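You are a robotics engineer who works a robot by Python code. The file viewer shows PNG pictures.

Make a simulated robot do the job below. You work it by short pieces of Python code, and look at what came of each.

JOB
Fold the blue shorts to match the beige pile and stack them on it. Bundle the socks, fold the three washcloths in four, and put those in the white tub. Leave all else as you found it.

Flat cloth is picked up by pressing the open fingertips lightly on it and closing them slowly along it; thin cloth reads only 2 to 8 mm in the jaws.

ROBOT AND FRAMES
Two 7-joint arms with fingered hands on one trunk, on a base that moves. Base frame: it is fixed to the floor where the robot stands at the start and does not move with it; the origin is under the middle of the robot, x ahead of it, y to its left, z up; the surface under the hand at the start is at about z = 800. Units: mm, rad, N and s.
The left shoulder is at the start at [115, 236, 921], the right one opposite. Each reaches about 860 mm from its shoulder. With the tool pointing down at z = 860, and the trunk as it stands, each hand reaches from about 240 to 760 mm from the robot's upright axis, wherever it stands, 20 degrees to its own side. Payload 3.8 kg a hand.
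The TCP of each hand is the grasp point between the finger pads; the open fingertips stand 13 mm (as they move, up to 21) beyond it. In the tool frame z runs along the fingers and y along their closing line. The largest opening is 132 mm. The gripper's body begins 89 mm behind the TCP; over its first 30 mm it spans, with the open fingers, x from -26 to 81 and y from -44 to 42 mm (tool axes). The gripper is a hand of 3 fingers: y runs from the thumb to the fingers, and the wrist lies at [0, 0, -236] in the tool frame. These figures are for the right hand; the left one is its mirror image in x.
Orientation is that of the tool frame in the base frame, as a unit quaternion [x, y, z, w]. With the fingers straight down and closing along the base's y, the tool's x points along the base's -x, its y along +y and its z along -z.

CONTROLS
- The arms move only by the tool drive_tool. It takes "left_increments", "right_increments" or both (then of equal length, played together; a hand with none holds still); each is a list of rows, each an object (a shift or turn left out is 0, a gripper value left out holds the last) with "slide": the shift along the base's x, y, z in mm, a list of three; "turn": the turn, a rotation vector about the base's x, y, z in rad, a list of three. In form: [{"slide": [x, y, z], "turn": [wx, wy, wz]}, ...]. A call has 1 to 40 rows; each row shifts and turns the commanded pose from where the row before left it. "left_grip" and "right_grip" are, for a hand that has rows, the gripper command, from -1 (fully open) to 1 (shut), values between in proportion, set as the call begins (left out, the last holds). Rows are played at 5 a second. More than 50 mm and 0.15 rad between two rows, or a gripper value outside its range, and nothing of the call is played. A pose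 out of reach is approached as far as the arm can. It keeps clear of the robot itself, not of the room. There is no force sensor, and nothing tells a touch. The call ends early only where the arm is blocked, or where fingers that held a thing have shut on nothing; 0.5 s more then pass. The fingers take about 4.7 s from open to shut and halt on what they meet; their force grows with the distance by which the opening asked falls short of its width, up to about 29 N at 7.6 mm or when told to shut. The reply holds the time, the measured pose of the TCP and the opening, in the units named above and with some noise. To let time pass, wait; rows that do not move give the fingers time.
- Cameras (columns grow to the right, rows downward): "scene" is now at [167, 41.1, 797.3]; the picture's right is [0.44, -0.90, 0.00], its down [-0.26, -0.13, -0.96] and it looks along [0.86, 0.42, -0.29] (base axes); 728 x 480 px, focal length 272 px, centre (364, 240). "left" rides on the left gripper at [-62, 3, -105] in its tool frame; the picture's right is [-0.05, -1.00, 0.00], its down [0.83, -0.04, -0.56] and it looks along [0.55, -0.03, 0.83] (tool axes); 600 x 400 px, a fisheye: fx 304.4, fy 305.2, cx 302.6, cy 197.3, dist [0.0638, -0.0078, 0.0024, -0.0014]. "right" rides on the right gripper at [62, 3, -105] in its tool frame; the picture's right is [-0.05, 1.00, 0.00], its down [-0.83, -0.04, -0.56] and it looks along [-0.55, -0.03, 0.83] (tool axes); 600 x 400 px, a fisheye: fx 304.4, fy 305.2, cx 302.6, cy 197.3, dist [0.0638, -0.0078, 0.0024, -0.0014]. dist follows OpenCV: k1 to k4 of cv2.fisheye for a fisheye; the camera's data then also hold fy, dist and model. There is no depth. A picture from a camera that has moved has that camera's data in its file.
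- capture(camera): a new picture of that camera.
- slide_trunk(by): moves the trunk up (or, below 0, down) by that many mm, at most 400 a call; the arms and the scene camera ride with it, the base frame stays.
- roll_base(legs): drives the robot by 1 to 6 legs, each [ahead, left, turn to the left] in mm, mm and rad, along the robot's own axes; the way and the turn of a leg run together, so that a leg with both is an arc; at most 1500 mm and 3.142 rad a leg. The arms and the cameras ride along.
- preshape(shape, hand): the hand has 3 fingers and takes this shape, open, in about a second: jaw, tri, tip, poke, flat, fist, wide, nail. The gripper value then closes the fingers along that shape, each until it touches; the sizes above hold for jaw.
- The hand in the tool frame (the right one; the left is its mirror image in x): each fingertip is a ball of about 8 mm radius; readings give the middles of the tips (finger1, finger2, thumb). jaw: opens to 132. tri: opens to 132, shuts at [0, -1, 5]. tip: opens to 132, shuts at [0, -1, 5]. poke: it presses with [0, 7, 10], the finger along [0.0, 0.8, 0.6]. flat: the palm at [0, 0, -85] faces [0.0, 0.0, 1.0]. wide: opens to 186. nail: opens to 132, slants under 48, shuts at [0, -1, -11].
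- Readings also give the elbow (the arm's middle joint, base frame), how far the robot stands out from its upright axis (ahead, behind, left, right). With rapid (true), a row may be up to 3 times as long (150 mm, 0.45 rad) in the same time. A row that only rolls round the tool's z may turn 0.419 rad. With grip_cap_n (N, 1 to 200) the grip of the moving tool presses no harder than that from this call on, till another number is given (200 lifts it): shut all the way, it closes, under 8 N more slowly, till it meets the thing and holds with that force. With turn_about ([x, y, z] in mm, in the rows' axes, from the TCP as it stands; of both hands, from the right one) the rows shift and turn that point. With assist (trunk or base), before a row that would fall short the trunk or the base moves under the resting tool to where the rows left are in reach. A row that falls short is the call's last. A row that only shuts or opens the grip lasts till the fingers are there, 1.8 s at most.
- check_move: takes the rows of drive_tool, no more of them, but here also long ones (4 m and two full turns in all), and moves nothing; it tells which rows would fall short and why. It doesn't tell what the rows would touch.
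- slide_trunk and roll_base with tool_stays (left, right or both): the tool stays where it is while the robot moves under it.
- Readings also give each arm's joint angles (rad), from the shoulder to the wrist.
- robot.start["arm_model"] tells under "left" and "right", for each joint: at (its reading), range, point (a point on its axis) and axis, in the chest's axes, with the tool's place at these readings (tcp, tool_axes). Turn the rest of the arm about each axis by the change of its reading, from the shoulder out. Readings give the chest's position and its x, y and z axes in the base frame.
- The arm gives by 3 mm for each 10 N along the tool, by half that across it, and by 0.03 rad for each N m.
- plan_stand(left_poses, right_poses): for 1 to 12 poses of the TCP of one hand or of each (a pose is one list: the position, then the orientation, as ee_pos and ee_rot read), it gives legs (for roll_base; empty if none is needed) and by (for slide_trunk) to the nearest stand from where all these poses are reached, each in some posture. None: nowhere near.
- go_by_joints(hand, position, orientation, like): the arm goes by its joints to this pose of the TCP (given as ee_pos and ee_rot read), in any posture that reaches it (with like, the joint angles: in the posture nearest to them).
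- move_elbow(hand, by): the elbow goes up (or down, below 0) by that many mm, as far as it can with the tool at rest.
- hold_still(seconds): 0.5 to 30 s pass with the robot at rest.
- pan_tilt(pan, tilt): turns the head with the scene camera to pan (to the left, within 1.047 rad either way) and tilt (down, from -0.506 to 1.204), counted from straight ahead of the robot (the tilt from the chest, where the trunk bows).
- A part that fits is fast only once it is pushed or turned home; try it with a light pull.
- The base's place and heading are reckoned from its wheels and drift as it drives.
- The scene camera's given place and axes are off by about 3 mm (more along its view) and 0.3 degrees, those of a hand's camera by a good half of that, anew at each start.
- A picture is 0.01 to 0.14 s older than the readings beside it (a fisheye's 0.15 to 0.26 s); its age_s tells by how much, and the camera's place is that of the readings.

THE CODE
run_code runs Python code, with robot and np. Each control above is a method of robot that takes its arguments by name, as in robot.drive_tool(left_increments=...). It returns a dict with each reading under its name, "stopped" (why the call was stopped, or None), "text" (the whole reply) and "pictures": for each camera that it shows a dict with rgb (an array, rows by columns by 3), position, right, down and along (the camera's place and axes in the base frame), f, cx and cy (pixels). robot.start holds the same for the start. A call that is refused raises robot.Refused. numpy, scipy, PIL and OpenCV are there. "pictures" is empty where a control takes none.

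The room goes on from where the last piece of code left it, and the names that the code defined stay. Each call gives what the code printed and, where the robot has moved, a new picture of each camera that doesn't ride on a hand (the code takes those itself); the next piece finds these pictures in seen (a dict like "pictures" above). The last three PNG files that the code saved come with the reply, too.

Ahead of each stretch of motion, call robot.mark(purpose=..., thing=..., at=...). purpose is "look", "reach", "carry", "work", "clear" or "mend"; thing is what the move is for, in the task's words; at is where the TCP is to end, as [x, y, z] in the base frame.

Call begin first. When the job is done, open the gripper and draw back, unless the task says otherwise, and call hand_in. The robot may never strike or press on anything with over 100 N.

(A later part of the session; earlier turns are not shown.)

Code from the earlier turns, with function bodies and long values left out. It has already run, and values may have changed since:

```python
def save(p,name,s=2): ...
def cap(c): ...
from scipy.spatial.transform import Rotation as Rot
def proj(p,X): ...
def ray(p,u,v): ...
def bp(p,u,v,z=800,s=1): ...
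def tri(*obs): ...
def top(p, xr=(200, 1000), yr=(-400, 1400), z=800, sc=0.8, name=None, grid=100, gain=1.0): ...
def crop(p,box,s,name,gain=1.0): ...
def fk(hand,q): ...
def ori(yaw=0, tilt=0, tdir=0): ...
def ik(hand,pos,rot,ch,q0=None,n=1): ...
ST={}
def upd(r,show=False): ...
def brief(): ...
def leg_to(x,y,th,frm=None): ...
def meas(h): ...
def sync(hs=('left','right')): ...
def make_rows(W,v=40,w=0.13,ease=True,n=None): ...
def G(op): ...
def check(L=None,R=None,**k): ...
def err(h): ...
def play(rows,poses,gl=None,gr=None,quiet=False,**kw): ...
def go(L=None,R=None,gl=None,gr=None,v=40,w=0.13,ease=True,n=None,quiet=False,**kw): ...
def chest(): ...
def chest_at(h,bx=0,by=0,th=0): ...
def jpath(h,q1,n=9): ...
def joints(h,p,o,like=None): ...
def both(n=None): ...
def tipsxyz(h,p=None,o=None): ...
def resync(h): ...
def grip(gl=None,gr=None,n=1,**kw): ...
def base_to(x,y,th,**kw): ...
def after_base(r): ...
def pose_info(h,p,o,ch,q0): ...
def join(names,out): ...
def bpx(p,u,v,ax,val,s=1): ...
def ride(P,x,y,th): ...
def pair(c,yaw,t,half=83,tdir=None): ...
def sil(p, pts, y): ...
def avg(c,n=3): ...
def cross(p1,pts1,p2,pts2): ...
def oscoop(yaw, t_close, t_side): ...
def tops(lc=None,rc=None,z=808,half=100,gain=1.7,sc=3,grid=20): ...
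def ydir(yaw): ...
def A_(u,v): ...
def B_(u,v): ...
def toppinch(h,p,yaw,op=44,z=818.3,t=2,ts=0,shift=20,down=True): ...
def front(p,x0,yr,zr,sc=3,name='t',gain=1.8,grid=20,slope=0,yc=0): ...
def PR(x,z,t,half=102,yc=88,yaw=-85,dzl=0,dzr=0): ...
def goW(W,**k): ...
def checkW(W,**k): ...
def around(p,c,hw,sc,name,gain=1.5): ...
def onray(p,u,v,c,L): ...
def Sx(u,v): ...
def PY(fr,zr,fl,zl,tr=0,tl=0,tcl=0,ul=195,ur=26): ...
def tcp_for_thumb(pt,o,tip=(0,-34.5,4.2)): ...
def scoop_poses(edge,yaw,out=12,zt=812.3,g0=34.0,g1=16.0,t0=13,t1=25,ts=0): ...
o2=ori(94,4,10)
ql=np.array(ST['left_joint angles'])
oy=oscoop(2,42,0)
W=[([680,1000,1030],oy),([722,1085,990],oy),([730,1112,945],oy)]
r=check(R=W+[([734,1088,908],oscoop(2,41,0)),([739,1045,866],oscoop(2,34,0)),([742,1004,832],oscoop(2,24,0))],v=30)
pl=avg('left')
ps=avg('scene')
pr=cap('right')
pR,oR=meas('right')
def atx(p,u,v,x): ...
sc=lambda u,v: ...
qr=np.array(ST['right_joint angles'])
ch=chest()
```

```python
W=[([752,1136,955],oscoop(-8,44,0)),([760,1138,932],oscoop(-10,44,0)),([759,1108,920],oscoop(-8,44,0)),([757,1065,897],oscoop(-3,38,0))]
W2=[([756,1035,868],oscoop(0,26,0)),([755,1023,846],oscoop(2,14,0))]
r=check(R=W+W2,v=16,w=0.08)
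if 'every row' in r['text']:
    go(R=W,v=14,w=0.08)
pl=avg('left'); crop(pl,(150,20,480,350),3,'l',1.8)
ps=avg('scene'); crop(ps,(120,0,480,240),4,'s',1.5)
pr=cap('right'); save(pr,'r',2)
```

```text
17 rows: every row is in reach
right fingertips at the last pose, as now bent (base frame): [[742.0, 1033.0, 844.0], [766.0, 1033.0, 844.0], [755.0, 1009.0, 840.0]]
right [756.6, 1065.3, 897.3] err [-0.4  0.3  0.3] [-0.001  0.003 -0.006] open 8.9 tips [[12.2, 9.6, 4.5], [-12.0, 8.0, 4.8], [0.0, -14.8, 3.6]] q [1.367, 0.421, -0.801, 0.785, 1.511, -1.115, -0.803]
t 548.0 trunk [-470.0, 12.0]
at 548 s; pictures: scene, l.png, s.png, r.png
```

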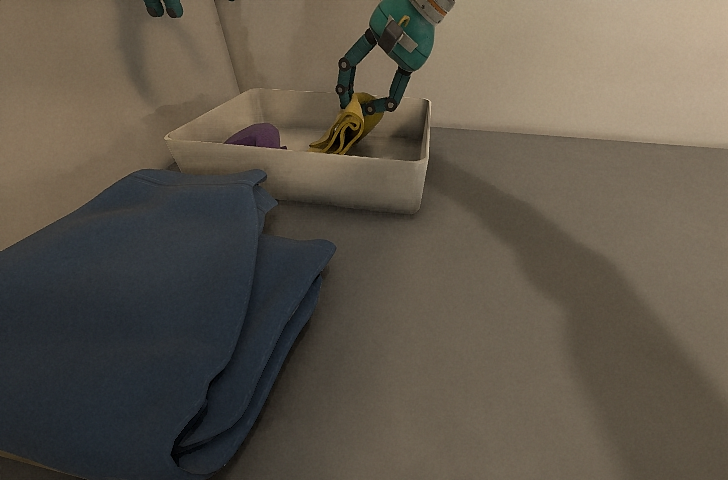

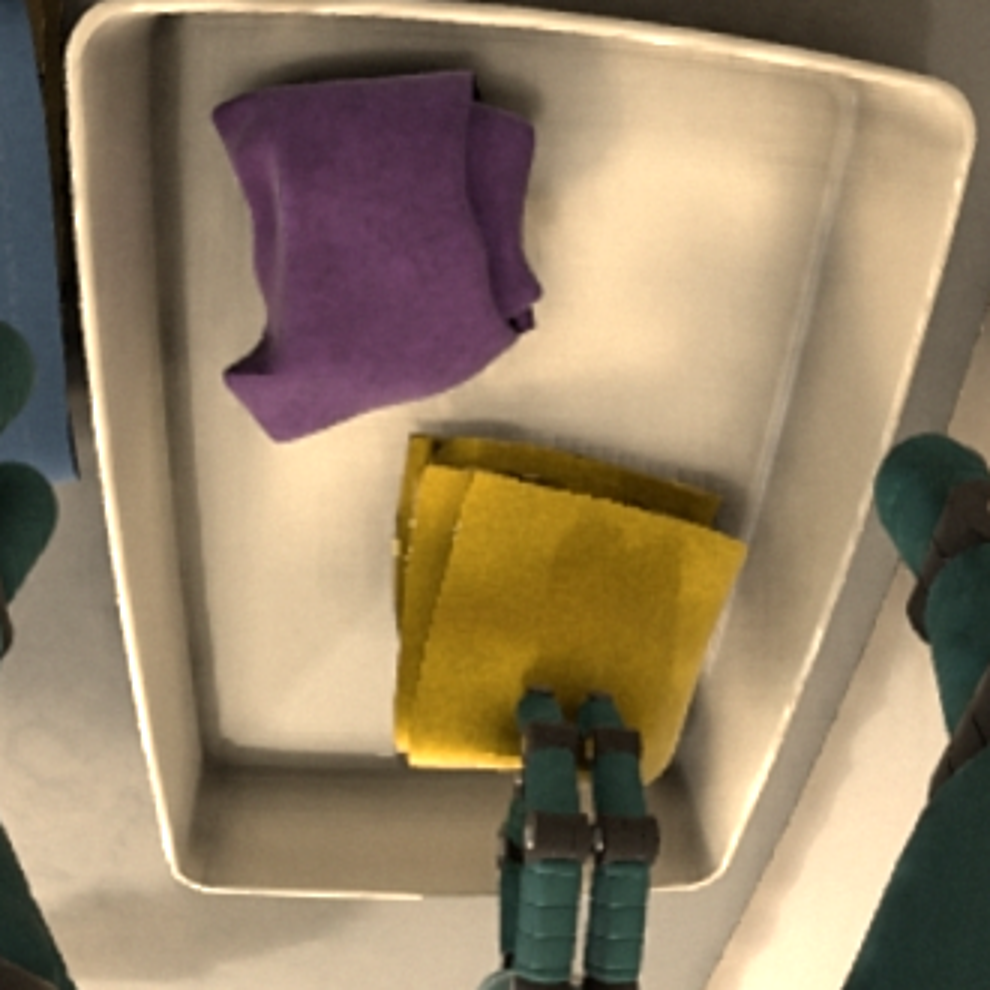

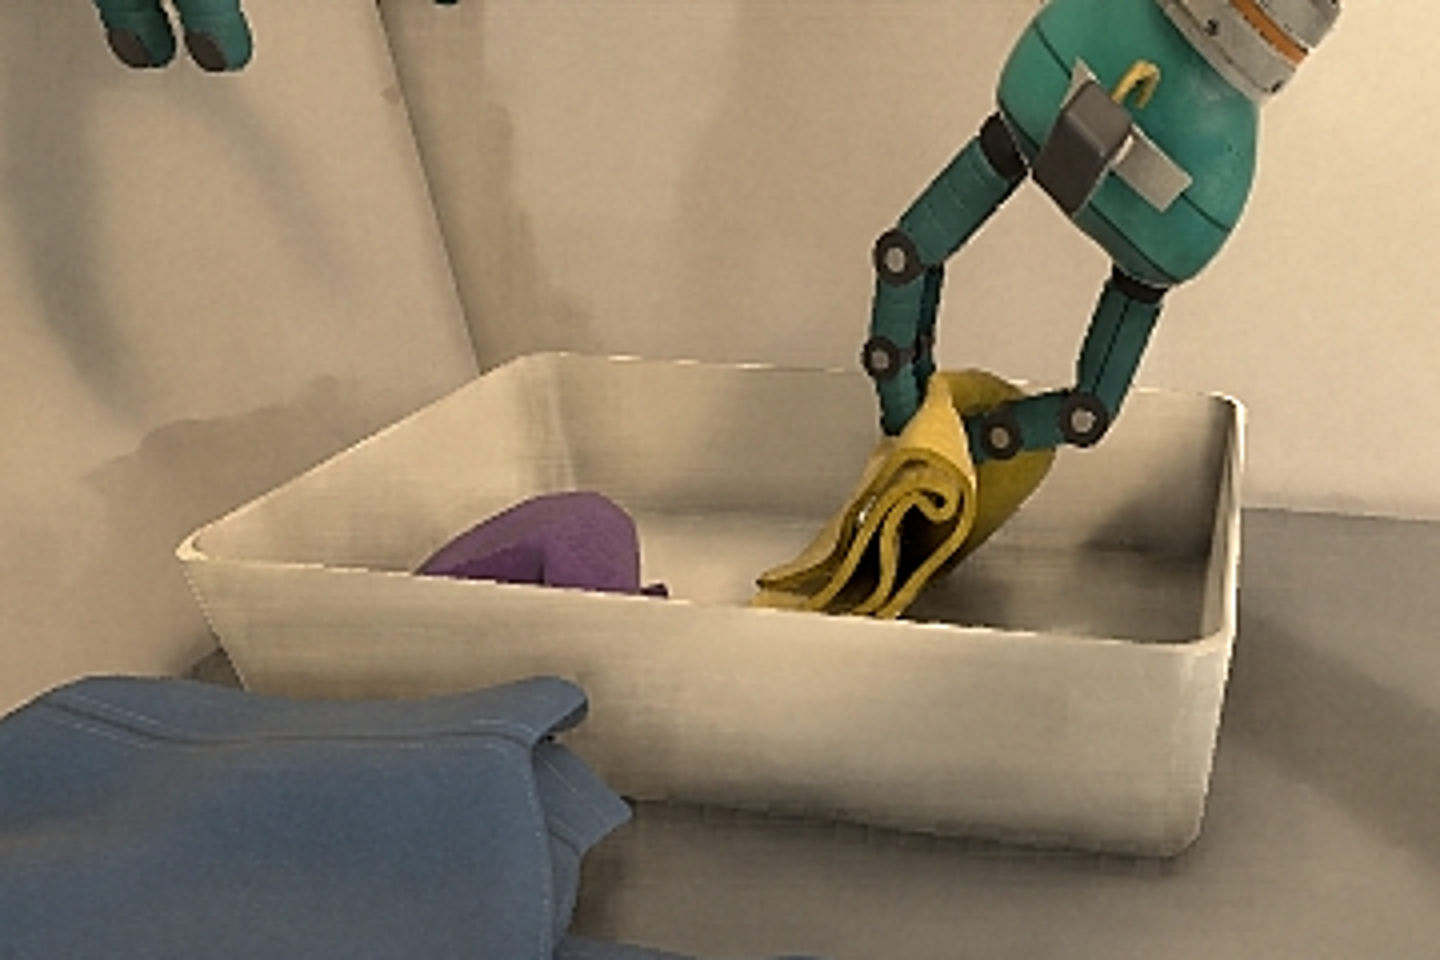

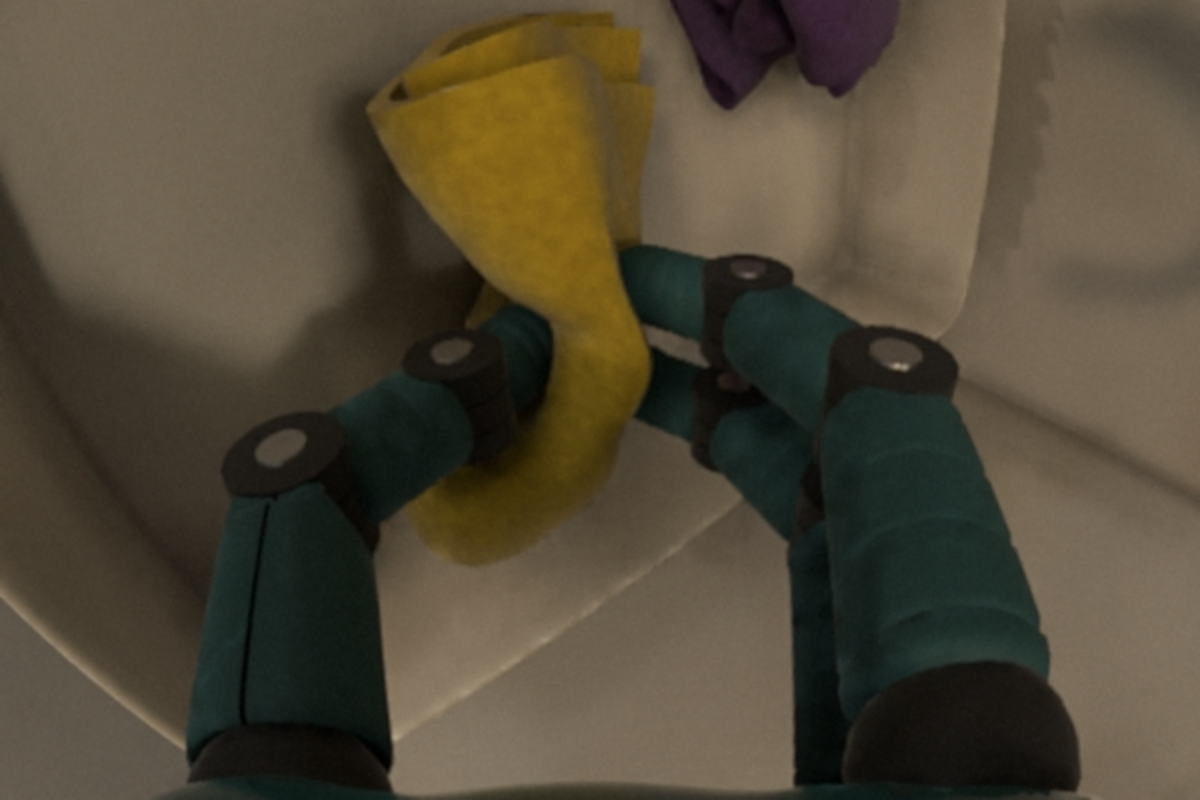

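```python
go(R=[([756,1037,868],oscoop(0,27,0)),([755,1023,844],oscoop(2,15,0))],v=14,w=0.08)
pl=avg('left'); crop(pl,(150,20,480,350),3,'l',1.8)
ps=avg('scene'); crop(ps,(120,0,480,240),4,'s',1.5)
pr=cap('right'); save(pr,'r',2)
print('wall',[bp(pr,u,v,882,2).round().tolist() for u,v in [(10,610),(180,745)]])
```

```text
right [754.8, 1022.1, 843.5] err [-0.2 -0.9 -0.5] [-0.001 -0.    -0.001] open 8.6 tips [[11.7, 8.8, 3.8], [-11.3, 6.9, 3.8], [-0.2, -15.3, 3.9]] q [1.562, 0.176, -0.944, 0.218, 1.408, -1.29, -1.04]
t 550.2 trunk [-470.0, 12.0]
wall [[758.0, 910.0, 882.0], [804.0, 920.0, 882.0]]
at 550 s; pictures: scene, l.png, s.png, r.png
```

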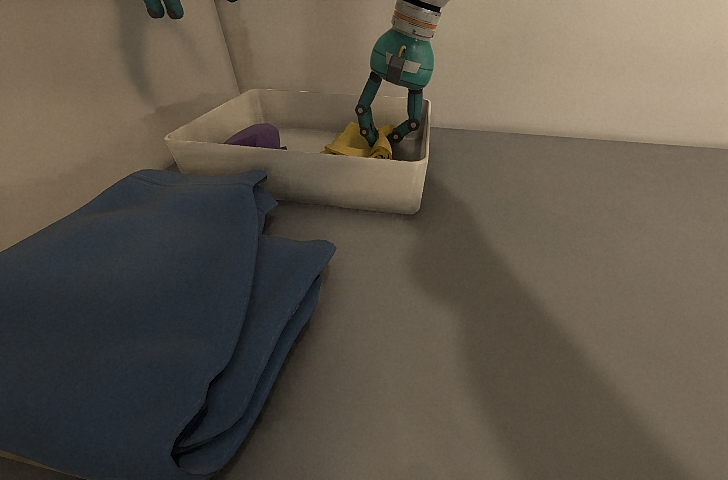

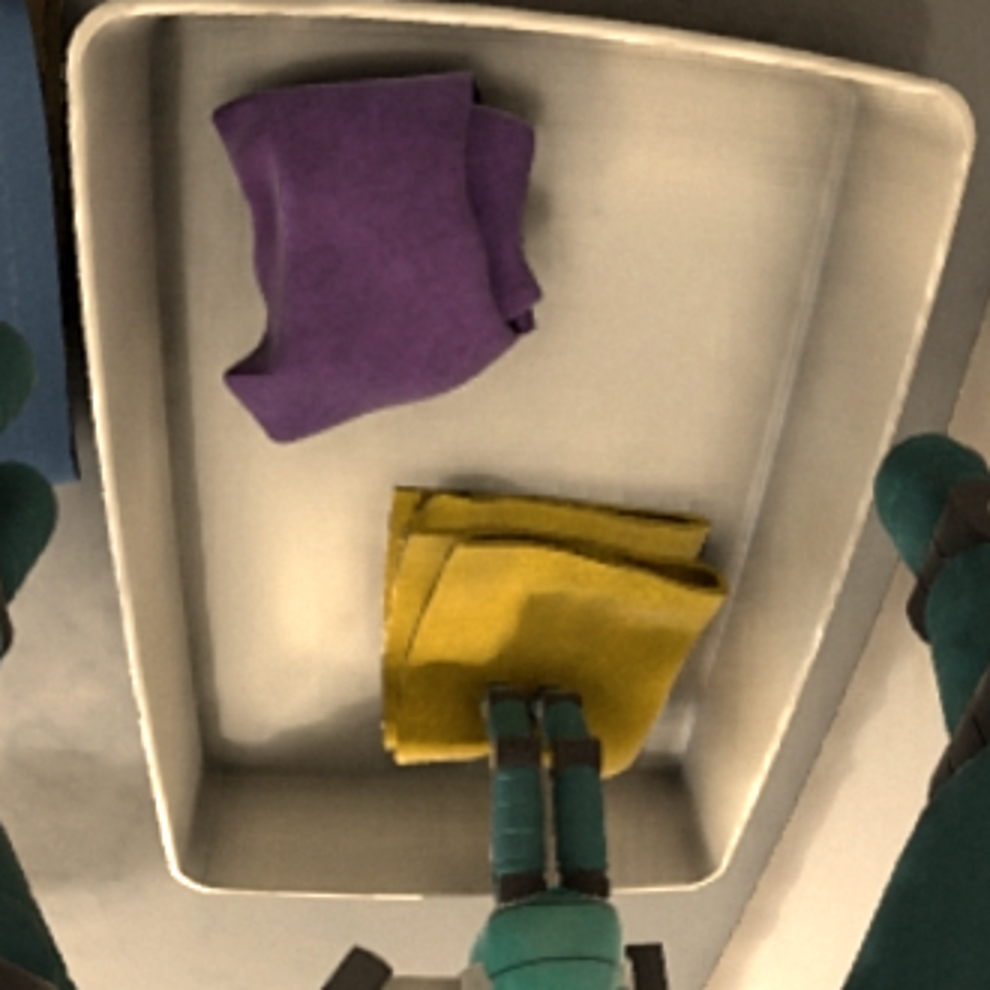

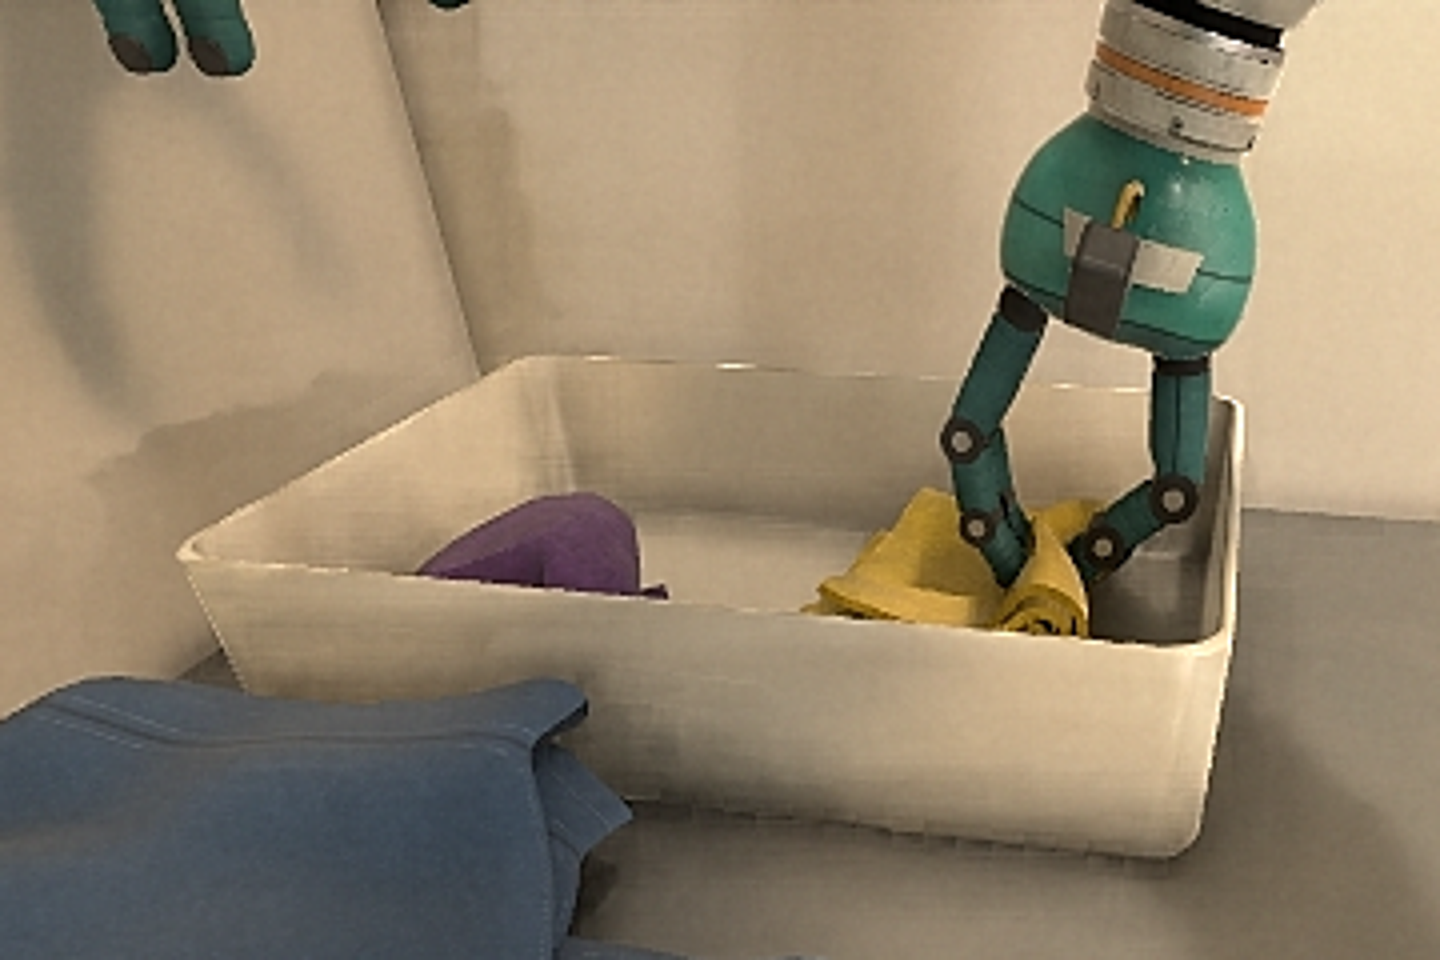

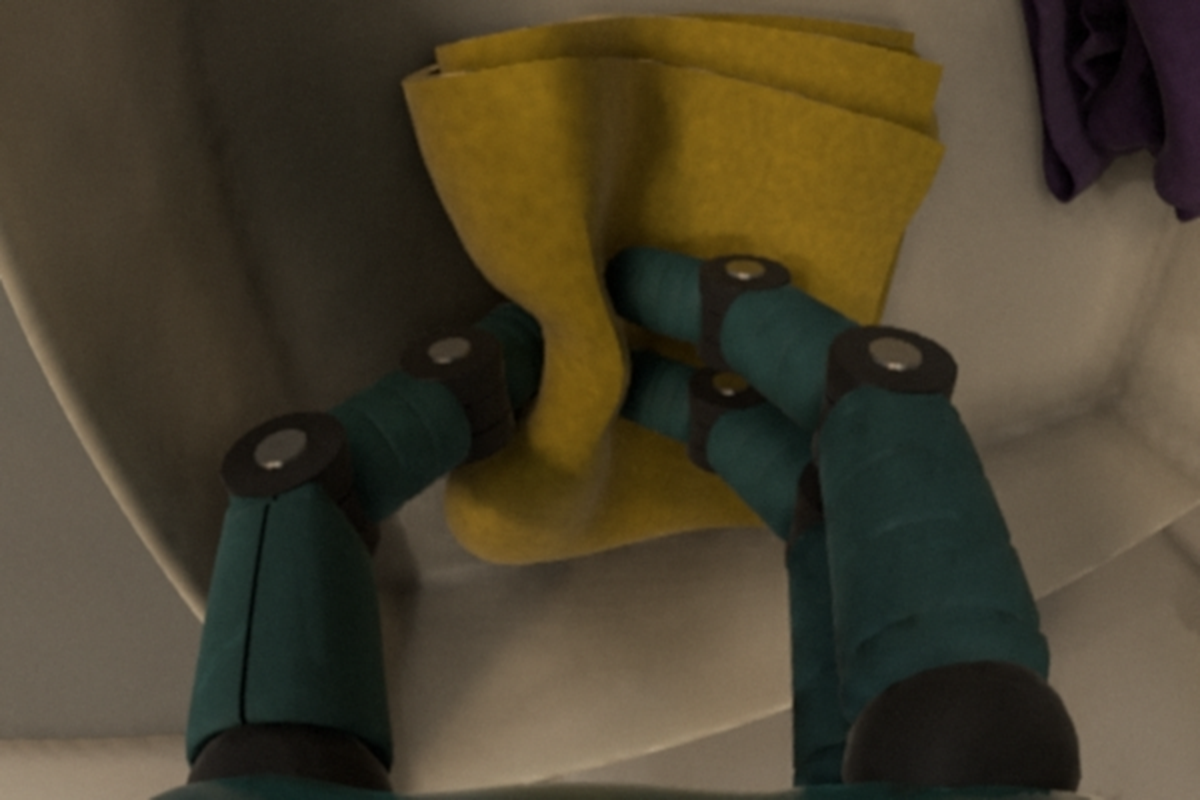

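```python
print('wall',[bp(pr,u,v,882,2).round().tolist() for u,v in [(5,250),(100,490),(200,615)]])
robot.mark(purpose='clear',thing='yellow washcloth',at=[745,1026,905])
go(R=[([754,1026,850],oscoop(2,13,0))],gr=48,n=6,ease=False)
pr=cap('right'); save(pr,'r',2)
ps=avg('scene'); crop(ps,(120,0,480,240),4,'s',1.5)
```

```text
wall [[704.0, 945.0, 882.0], [737.0, 943.0, 882.0], [764.0, 946.0, 882.0]]
right [752.0, 1023.8, 848.6] err [-2.  -2.2 -1.4] [ 0.01   0.004 -0.   ] open 48.5 tips [[12.0, 31.8, 5.2], [-11.3, 31.5, 5.2], [-0.2, -34.0, 4.4]] q [1.597, 0.15, -0.983, 0.166, 1.436, -1.306, -1.045]
t 551.8 trunk [-470.0, 12.0]
at 552 s; pictures: scene, r.png, s.png
```

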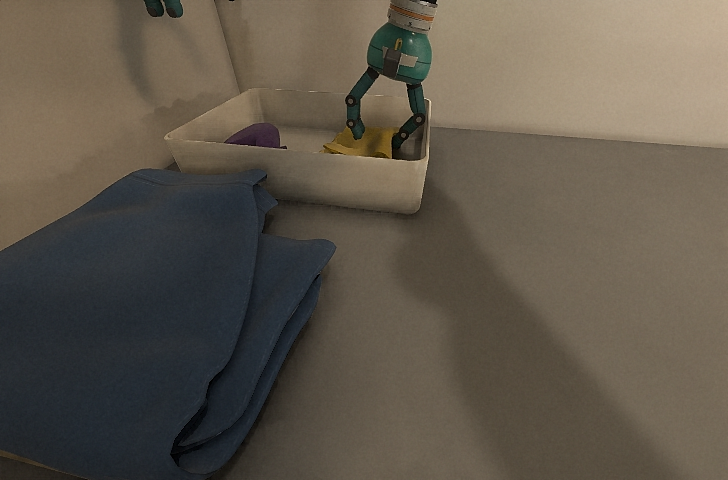

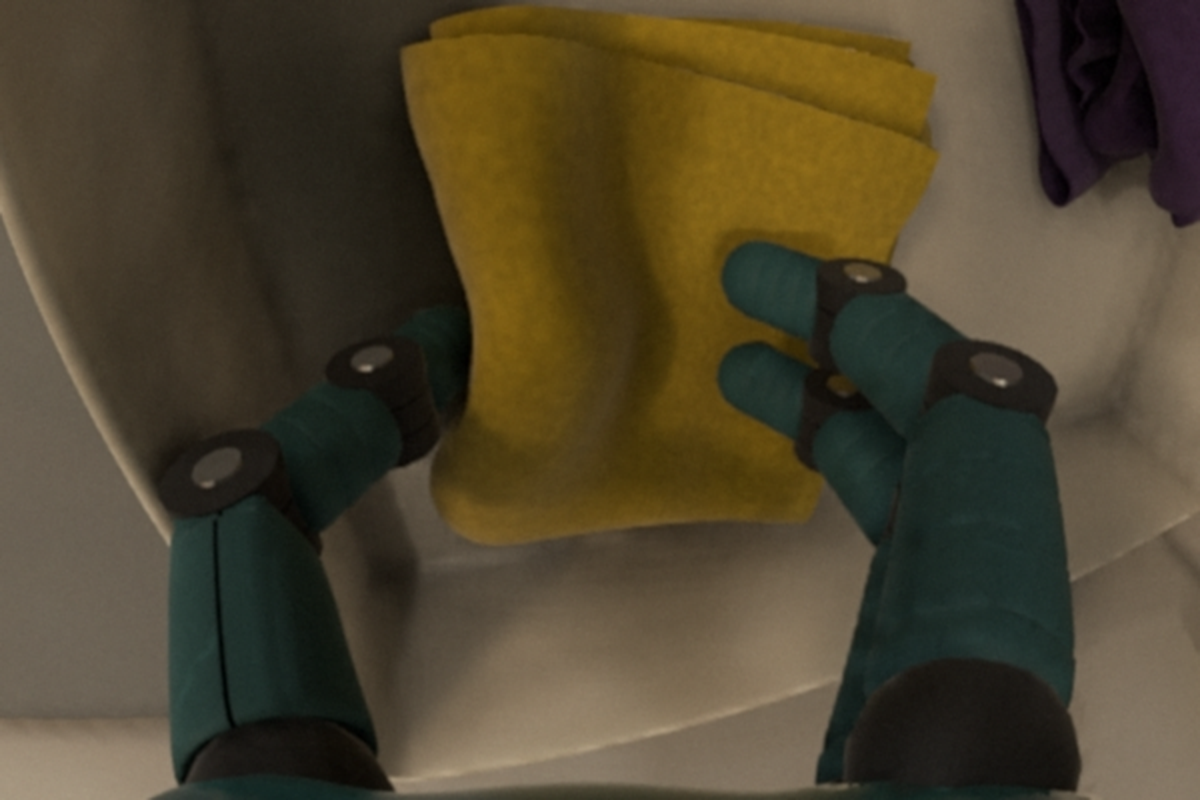

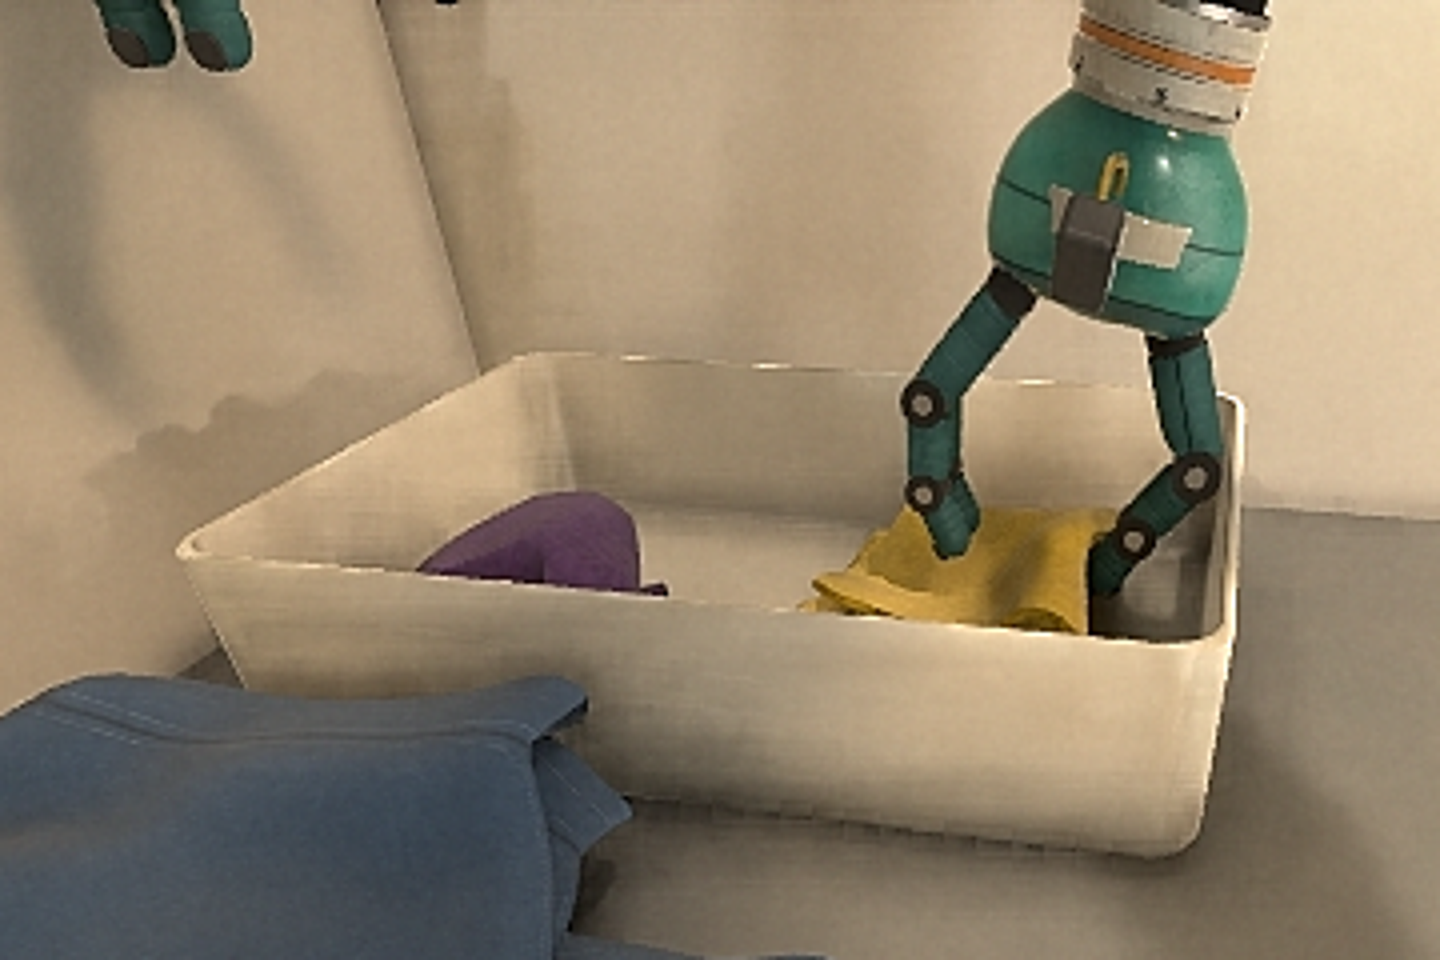

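```python
sync(['right'])
W=[([748,1021,860],oscoop(2,13,0)),([743,1012,878],oscoop(2,13,0)),([732,1000,915],oscoop(3,13,0))]
r=check(R=W,v=14)
if 'every row' in r['text']: go(R=W,v=14)
pr=avg('right'); save(pr,'r',2)
pl=avg('left'); crop(pl,(150,20,480,350),3,'l',1.8)
ps=avg('scene'); crop(ps,(120,0,480,240),4,'s',1.5)
```

```text
7 rows: every row is in reach
right fingertips at the last pose, as now bent (base frame): [[718.0, 1032.0, 918.0], [742.0, 1033.0, 918.0], [734.0, 968.0, 904.0]]
right [731.9, 1000.5, 915.6] err [-0.1  0.5  0.6] [-0.004 -0.004 -0.   ] open 48.5 tips [[12.0, 31.8, 5.2], [-11.3, 31.5, 5.2], [-0.2, -34.0, 4.4]] q [1.525, 0.482, -1.023, 0.866, 1.447, -1.447, -0.686]
t 553.5 trunk [-470.0, 12.0]
at 553 s; pictures: scene, r.png, l.png, s.png
```

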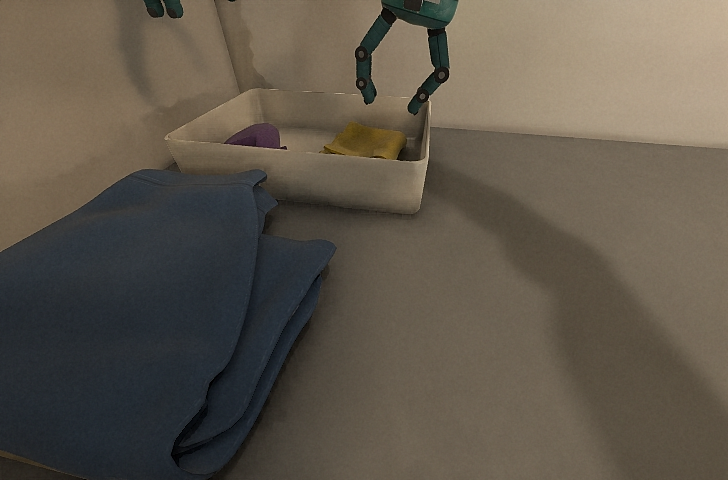

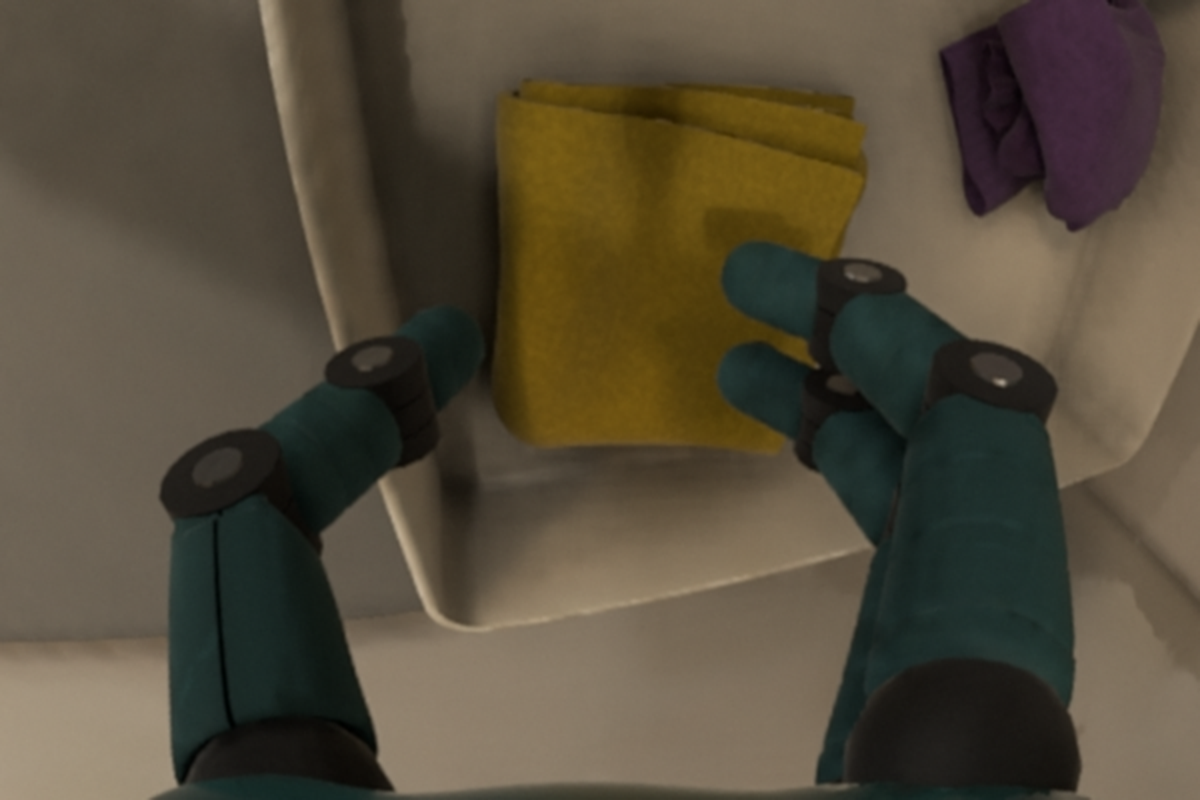

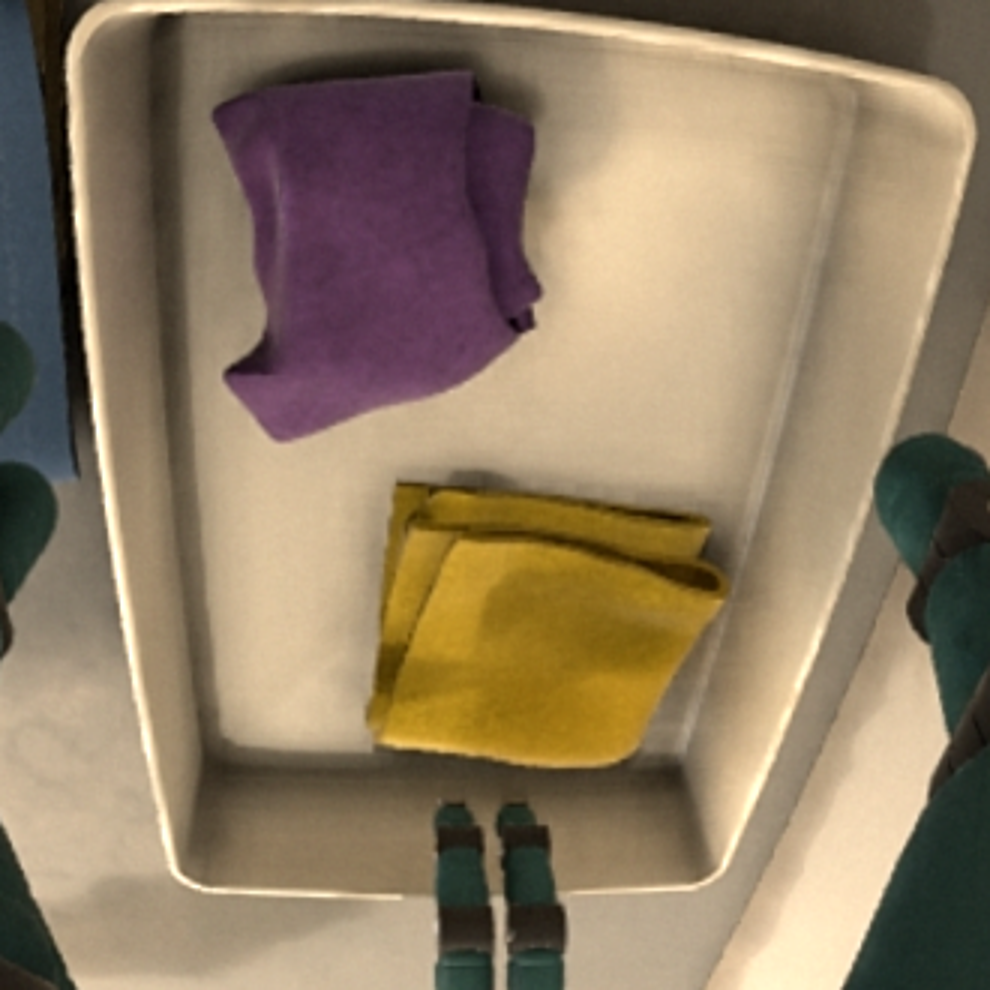

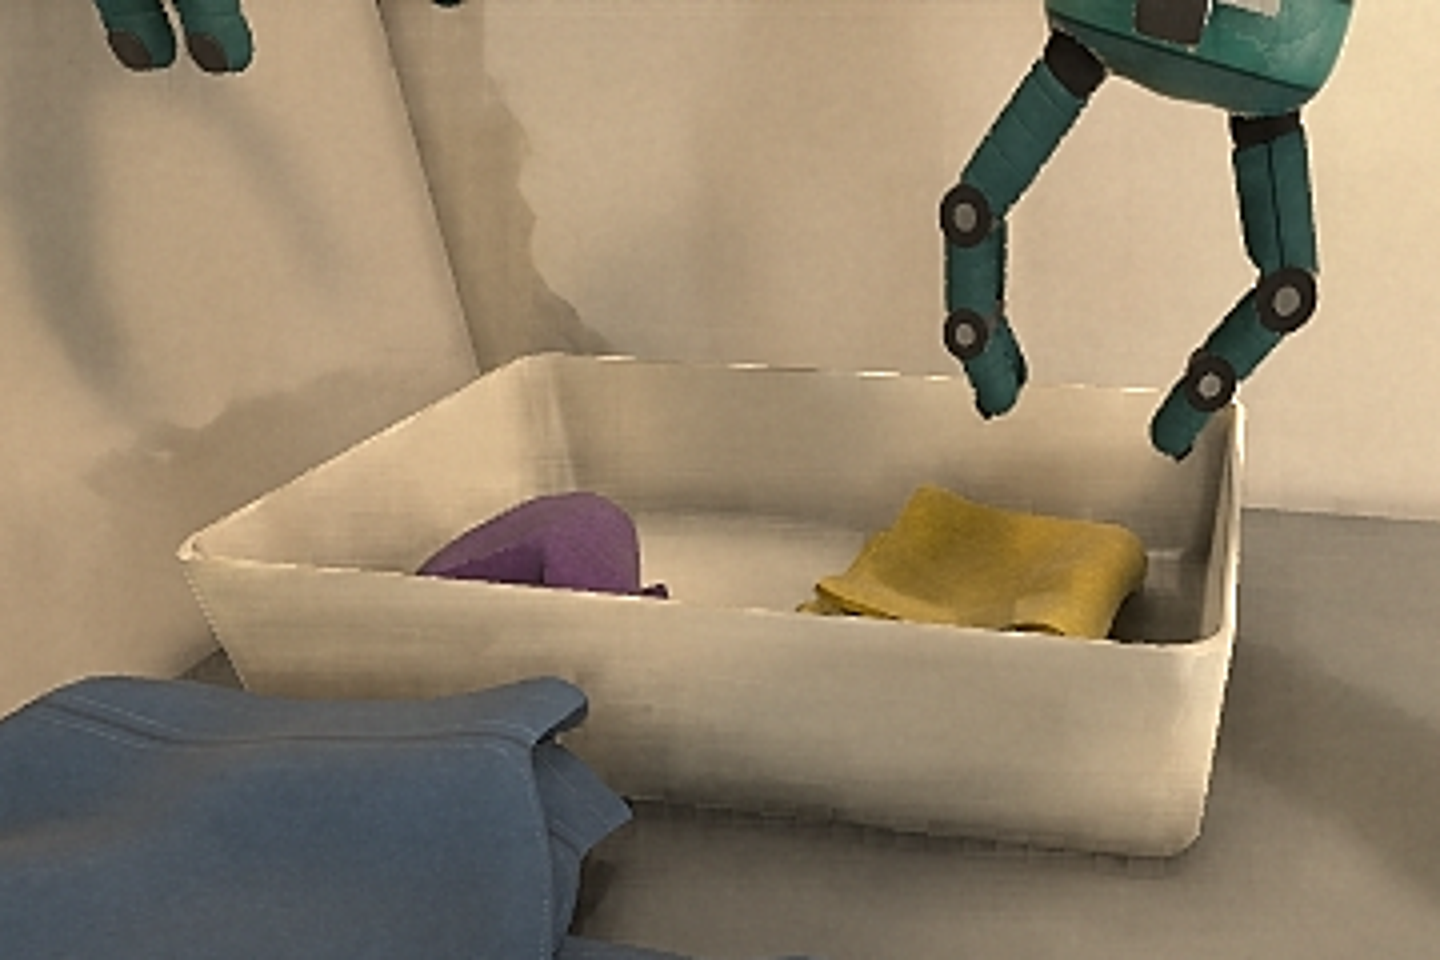

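```python
lc=lambda u,v:(150+(u+.5)/3-.5,20+(v+.5)/3-.5)
print('far corner',tri((ps,*sc(930,489)),(pl,*lc(715,598))),'near top corner',tri((pr,865,175,2),(pl,*lc(458,540))),'bottom corner',tri((pr,853,97,2),(pl,*lc(397,484))),'fold near',tri((pr,500,97,2),(pl,*lc(378,742))))
top(pr,xr=(600,880),yr=(920,1220),z=825,sc=3,name='rt',grid=20,gain=1.6)
ql=np.array(ST['left_joint angles']); qr=np.array(ST['right_joint angles'])
Wg=scoop_poses((368,101+8),0,out=11.5); Wp=scoop_poses((540,253),15,out=11.5)
print([w[0].round() for w in Wg],[w[0].round() for w in Wp])
for b in [(0,240,0.0),(20,180,0.0),(0,150,0.0),(20,120,0.1),(-20,200,0.0),(0,100,-0.1)]:
    ch=chest_at(250,*b); print('base',b)
    pose_info('right',Wg[0][0],Wg[0][1],ch,qr); pose_info('right',Wg[2][0],Wg[2][1],ch,qr); pose_info('right',np.array([400,60,1030.]),oscoop(0,42,0),ch,qr)
    q0=ql.copy(); q0[6]-=1.3
    pose_info('left',Wp[0][0],Wp[0][1],ch,q0); pose_info('left',Wp[2][0],Wp[2][1],ch,q0); pose_info('left',np.array([540,300,960.]),oscoop(15,42,0),ch,q0)
```

```text
far corner (array([ 828.5, 1080.1,  841.7]), [3.7, 3.7]) near top corner (array([ 714.3, 1102.4,  849.3]), [4.4, 4.4]) bottom corner (array([ 691.2, 1110. ,  825.3]), [4.3, 4.3]) fold near (array([691.7, 987. , 843.9]), [5.4, 5.4])
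[array([368., 130., 824.]), array([368., 139., 824.]), array([368., 147., 823.])] [array([535., 273., 824.]), array([532., 282., 824.]), array([530., 290., 823.])]
base (0, 240, 0.0)
right [368.         129.68378777 824.04069012] e 0 q [ 1.04  0.94 -1.09  2.06  1.26 -1.34 -0.3 ] elbow [ 257. -201. 1070.] wrist [ 368.   76. 1054.] d 371
right [368.         147.28357591 822.86838489] e 0 q [ 0.92  0.97 -1.    2.05  1.32 -1.16 -0.42] elbow [ 231. -218. 1053.] wrist [ 368.   47. 1037.] d 373
right [ 400.   60. 1030.] e 0 q [ 0.79  1.19 -0.31  1.98  1.94 -1.41 -0.73] elbow [ 182. -273. 1099.] wrist [ 400.  -98. 1206.] d 391
left [534.6466418  272.9790048  824.04069012] e 0 q [ 1.62  0.24 -1.56  0.82 -1.56  1.49 -0.4 ] elbow [ 347.  426. 1138.] wrist [ 548.  222. 1054.] d 592
left [530.09148144 289.97909469 822.86838489] e 0 q [ 1.62  0.05 -1.62  0.51 -1.6   1.64 -0.52] elbow [ 329.  369. 1121.] wrist [ 556.  193. 1037.] d 615
left [540. 300. 960.] e 14 q [ 1.82 -0.11 -1.79  0.19 -1.55  1.95 -0.76] elbow [ 308.  309. 1165.] wrist [ 563.  155. 1141.] d 623
base (20, 180, 0.0)
right [368.         129.68378777 824.04069012] e 0 q [ 1.08  0.77 -1.12  2.06  1.18 -1.4  -0.14] elbow [ 301. -215. 1049.] wrist [ 368.   76. 1054.] d 370
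right [368.         147.28357591 822.86838489] e 0 q [ 0.95  0.81 -1.03  2.07  1.19 -1.23 -0.25] elbow [ 273. -236. 1027.] wrist [ 368.   47. 1037.] d 367
right [ 400.   60. 1030.] e 0 q [ 0.85  1.06 -0.35  2.1   1.81 -1.4  -0.52] elbow [ 230. -307. 1077.] wrist [ 400.  -98. 1206.] d 359
left [534.6466418  272.9790048  824.04069012] e 0 q [ 1.58  0.48 -1.57  1.16 -1.59  1.46 -0.29] elbow [ 371.  443. 1149.] wrist [ 548.  222. 1054.] d 551
left [530.09148144 289.97909469 822.86838489] e 0 q [ 1.61  0.36 -1.64  1.   -1.6   1.61 -0.33] elbow [ 371.  404. 1143.] wrist [ 556.  193. 1037.] d 572
left [540. 300. 960.] e 0 q [ 1.82  0.24 -1.71  0.77 -1.53  1.97 -0.49] elbow [ 367.  346. 1200.] wrist [ 581.  147. 1136.] d 597
base (0, 150, 0.0)
right [368.         129.68378777 824.04069012] e 0 q [ 1.13  0.68 -1.14  1.95  1.19 -1.4  -0.15] elbow [ 297. -214. 1049.] wrist [ 368.   76. 1054.] d 398
right [368.         147.28357591 822.86838489] e 0 q [ 1.01  0.71 -1.05  1.96  1.19 -1.24 -0.25] elbow [ 272. -236. 1025.] wrist [ 368.   47. 1037.] d 394
right [ 400.   60. 1030.] e 0 q [ 0.94  0.97 -0.43  2.04  1.75 -1.4  -0.48] elbow [ 238. -312. 1073.] wrist [ 400.  -98. 1206.] d 376
left [534.6466418  272.9790048  824.04069012] e 0 q [ 1.57  0.51 -1.57  1.1  -1.59  1.45 -0.39] elbow [ 350.  425. 1149.] wrist [ 548.  222. 1054.] d 559
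left [530.09148144 289.97909469 822.86838489] e 0 q [ 1.59  0.39 -1.65  0.94 -1.61  1.6  -0.42] elbow [ 352.  385. 1141.] wrist [ 556.  193. 1037.] d 579
left [540. 300. 960.] e 0 q [ 1.79  0.27 -1.69  0.71 -1.6   1.96 -0.59] elbow [ 350.  327. 1194.] wrist [ 581.  147. 1136.] d 602
base (20, 120, 0.1)
right [368.         129.68378777 824.04069012] e 0 q [ 1.08  0.69 -1.12  2.04  1.13 -1.44  0.01] elbow [ 343. -221. 1038.] wrist [ 368.   76. 1054.] d 375
right [368.         147.28357591 822.86838489] e 0 q [ 0.94  0.72 -1.03  2.07  1.09 -1.27 -0.09] elbow [ 316. -246. 1011.] wrist [ 368.   47. 1037.] d 368
right [ 400.   60. 1030.] e 0 q [ 0.86  1.04 -0.37  2.2   1.7  -1.35 -0.32] elbow [ 281. -339. 1073.] wrist [ 400.  -98. 1206.] d 334
left [534.6466418  272.9790048  824.04069012] e 0 q [ 1.58  0.48 -1.57  1.13 -1.61  1.45 -0.42] elbow [ 343.  418. 1149.] wrist [ 548.  222. 1054.] d 555
left [530.09148144 289.97909469 822.86838489] e 0 q [ 1.61  0.36 -1.65  0.99 -1.63  1.59 -0.44] elbow [ 347.  380. 1143.] wrist [ 556.  193. 1037.] d 574
left [540. 300. 960.] e 0 q [ 1.82  0.25 -1.7   0.79 -1.61  1.94 -0.58] elbow [ 349.  325. 1200.] wrist [ 581.  147. 1136.] d 595
base (-20, 200, 0.0)
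right [368.         129.68378777 824.04069012] e 0 q [ 1.1   0.81 -1.11  1.95  1.25 -1.36 -0.28] elbow [ 262. -203. 1062.] wrist [ 368.   76. 1054.] d 398
right [368.         147.28357591 822.86838489] e 0 q [ 0.99  0.84 -1.02  1.95  1.29 -1.19 -0.39] elbow [ 238. -222. 1041.] wrist [ 368.   47. 1037.] d 398
right [ 400.   60. 1030.] e 0 q [ 0.93  1.11 -0.44  1.94  1.88 -1.37 -0.66] elbow [ 197. -290. 1099.] wrist [ 400.  -98. 1206.] d 400
left [534.6466418  272.9790048  824.04069012] e 0 q [ 1.6   0.31 -1.56  0.8  -1.57  1.48 -0.48] elbow [ 330.  408. 1138.] wrist [ 548.  222. 1054.] d 594
left [530.09148144 289.97909469 822.86838489] e 0 q [ 1.6   0.12 -1.63  0.5  -1.61  1.62 -0.59] elbow [ 316.  351. 1122.] wrist [ 556.  193. 1037.] d 615
left [540. 300. 960.] e 12 q [ 1.8  -0.04 -1.84  0.19 -1.54  1.92 -0.83] elbow [ 299.  289. 1165.] wrist [ 564.  153. 1140.] d 623
base (0, 100, -0.1)
right [368.         129.68378777 824.04069012] e 0 q [ 1.24  0.43 -1.2   1.76  1.19 -1.41 -0.17] elbow [ 292. -213. 1049.] wrist [ 368.   76. 1054.] d 441
right [368.         147.28357591 822.86838489] e 0 q [ 1.12  0.48 -1.12  1.79  1.18 -1.25 -0.26] elbow [ 271. -235. 1021.] wrist [ 368.   47. 1037.] d 434
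right [ 400.   60. 1030.] e 0 q [ 1.11  0.75 -0.58  1.94  1.64 -1.41 -0.43] elbow [ 251. -318. 1068.] wrist [ 400.  -98. 1206.] d 400
left [534.6466418  272.9790048  824.04069012] e 0 q [ 1.51  0.8  -1.57  1.34 -1.61  1.42 -0.34] elbow [ 362.  430. 1160.] wrist [ 548.  222. 1054.] d 523
left [530.09148144 289.97909469 822.86838489] e 0 q [ 1.54  0.69 -1.65  1.23 -1.63  1.56 -0.34] elbow [ 371.  396. 1156.] wrist [ 556.  193. 1037.] d 541
left [540. 300. 960.] e 0 q [ 1.77  0.61 -1.72  1.09 -1.56  1.93 -0.44] elbow [ 377.  350. 1217.] wrist [ 581.  147. 1136.] d 560
at 553 s; pictures: rt.png
```

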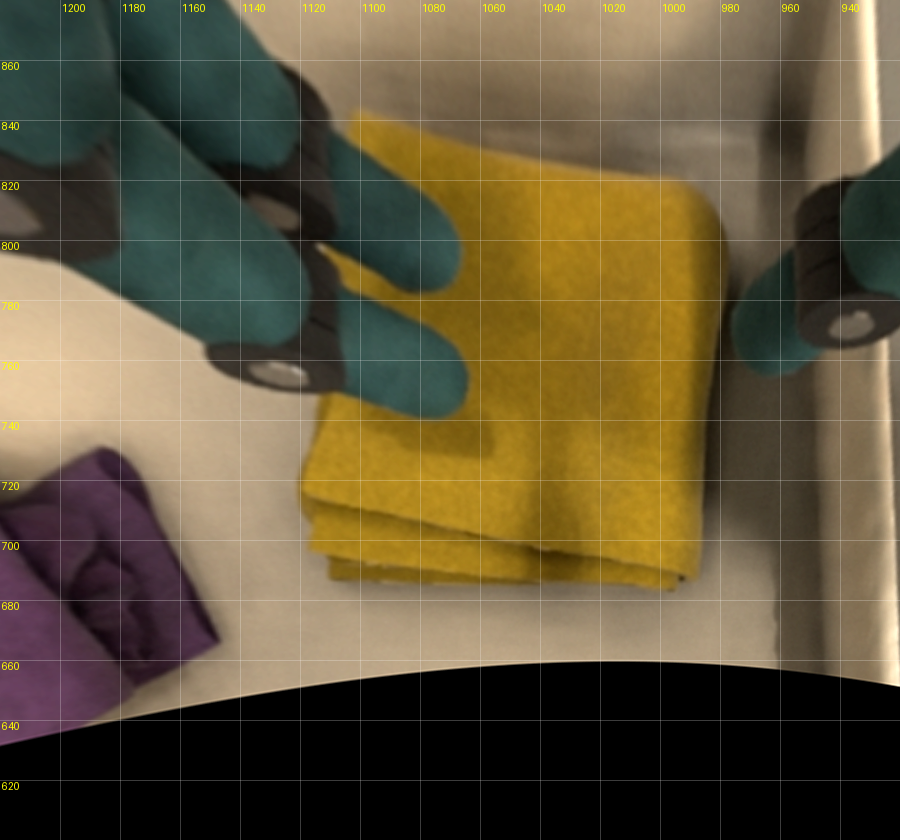

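```python
def to_cur(p,o,b):
    bx,by,bt=ST['robot x, y, heading']; Rd=Rot.from_euler('z',bt-b[2])
    return np.array([bx,by,0])+Rd.apply(np.array(p,float)-[b[0],b[1],0]),Rd*o
B=(20,140,0.0)
hr=to_cur([385,110,950],oscoop(0,13,0),B); hl=to_cur([535,290,960],oscoop(15,13,0),B)
print(hr[0],hl[0])
pm,om=meas('left')
WR=[([690,990,955],oscoop(5,13,0)),hr]; WL=[((pm*0.7+hl[0]*0.3),ori(75,7,60)),hl]
r=check(L=WL,R=WR,v=40)
if 'every row' in r['text'] and 'short' not in r['text']:
    robot.mark(purpose='reach',thing='green and pink washcloths',at=[385,110,950])
    go(L=WL,R=WR,gl=50,gr=50,v=40)
    print(ST['left_elbow'],ST['right_elbow'],ST['stands out'])
```

```text
[477.78811503 955.80841996 950.        ] [ 570.48386448 1171.00019033  960.        ]
11 rows: every row is in reach
left fingertips at the last pose, as now bent (base frame): [[545.0, 1236.0, 970.0], [524.0, 1224.0, 971.0], [606.0, 1114.0, 940.0]]
right fingertips at the last pose, as now bent (base frame): [[457.0, 984.0, 953.0], [480.0, 991.0, 953.0], [487.0, 925.0, 939.0]]
left [570.5, 1172.0, 960.0] err [0. 1. 0.] [-0.002 -0.     0.001] open 50.4 tips [[-11.5, 32.7, 5.8], [11.2, 33.7, 4.9], [-0.4, -34.2, 4.6]] q [1.754, 0.764, -1.459, 1.408, -1.487, 1.653, -0.312]
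right [477.8, 956.0, 950.4] err [0.  0.2 0.4] [-0.007 -0.011 -0.004] open 49.9 tips [[11.5, 33.1, 5.5], [-12.3, 32.4, 4.9], [-0.2, -34.0, 4.4]] q [1.367, 0.78, -0.995, 2.091, 1.463, -1.555, -0.026]
t 556.1 trunk [-470.0, 12.0]
[355.0, 1297.0, 1225.0] [536.0, 615.9, 1124.1] [610.0, 280.0, 400.0, 440.0]
at 556 s; pictures: scene
```

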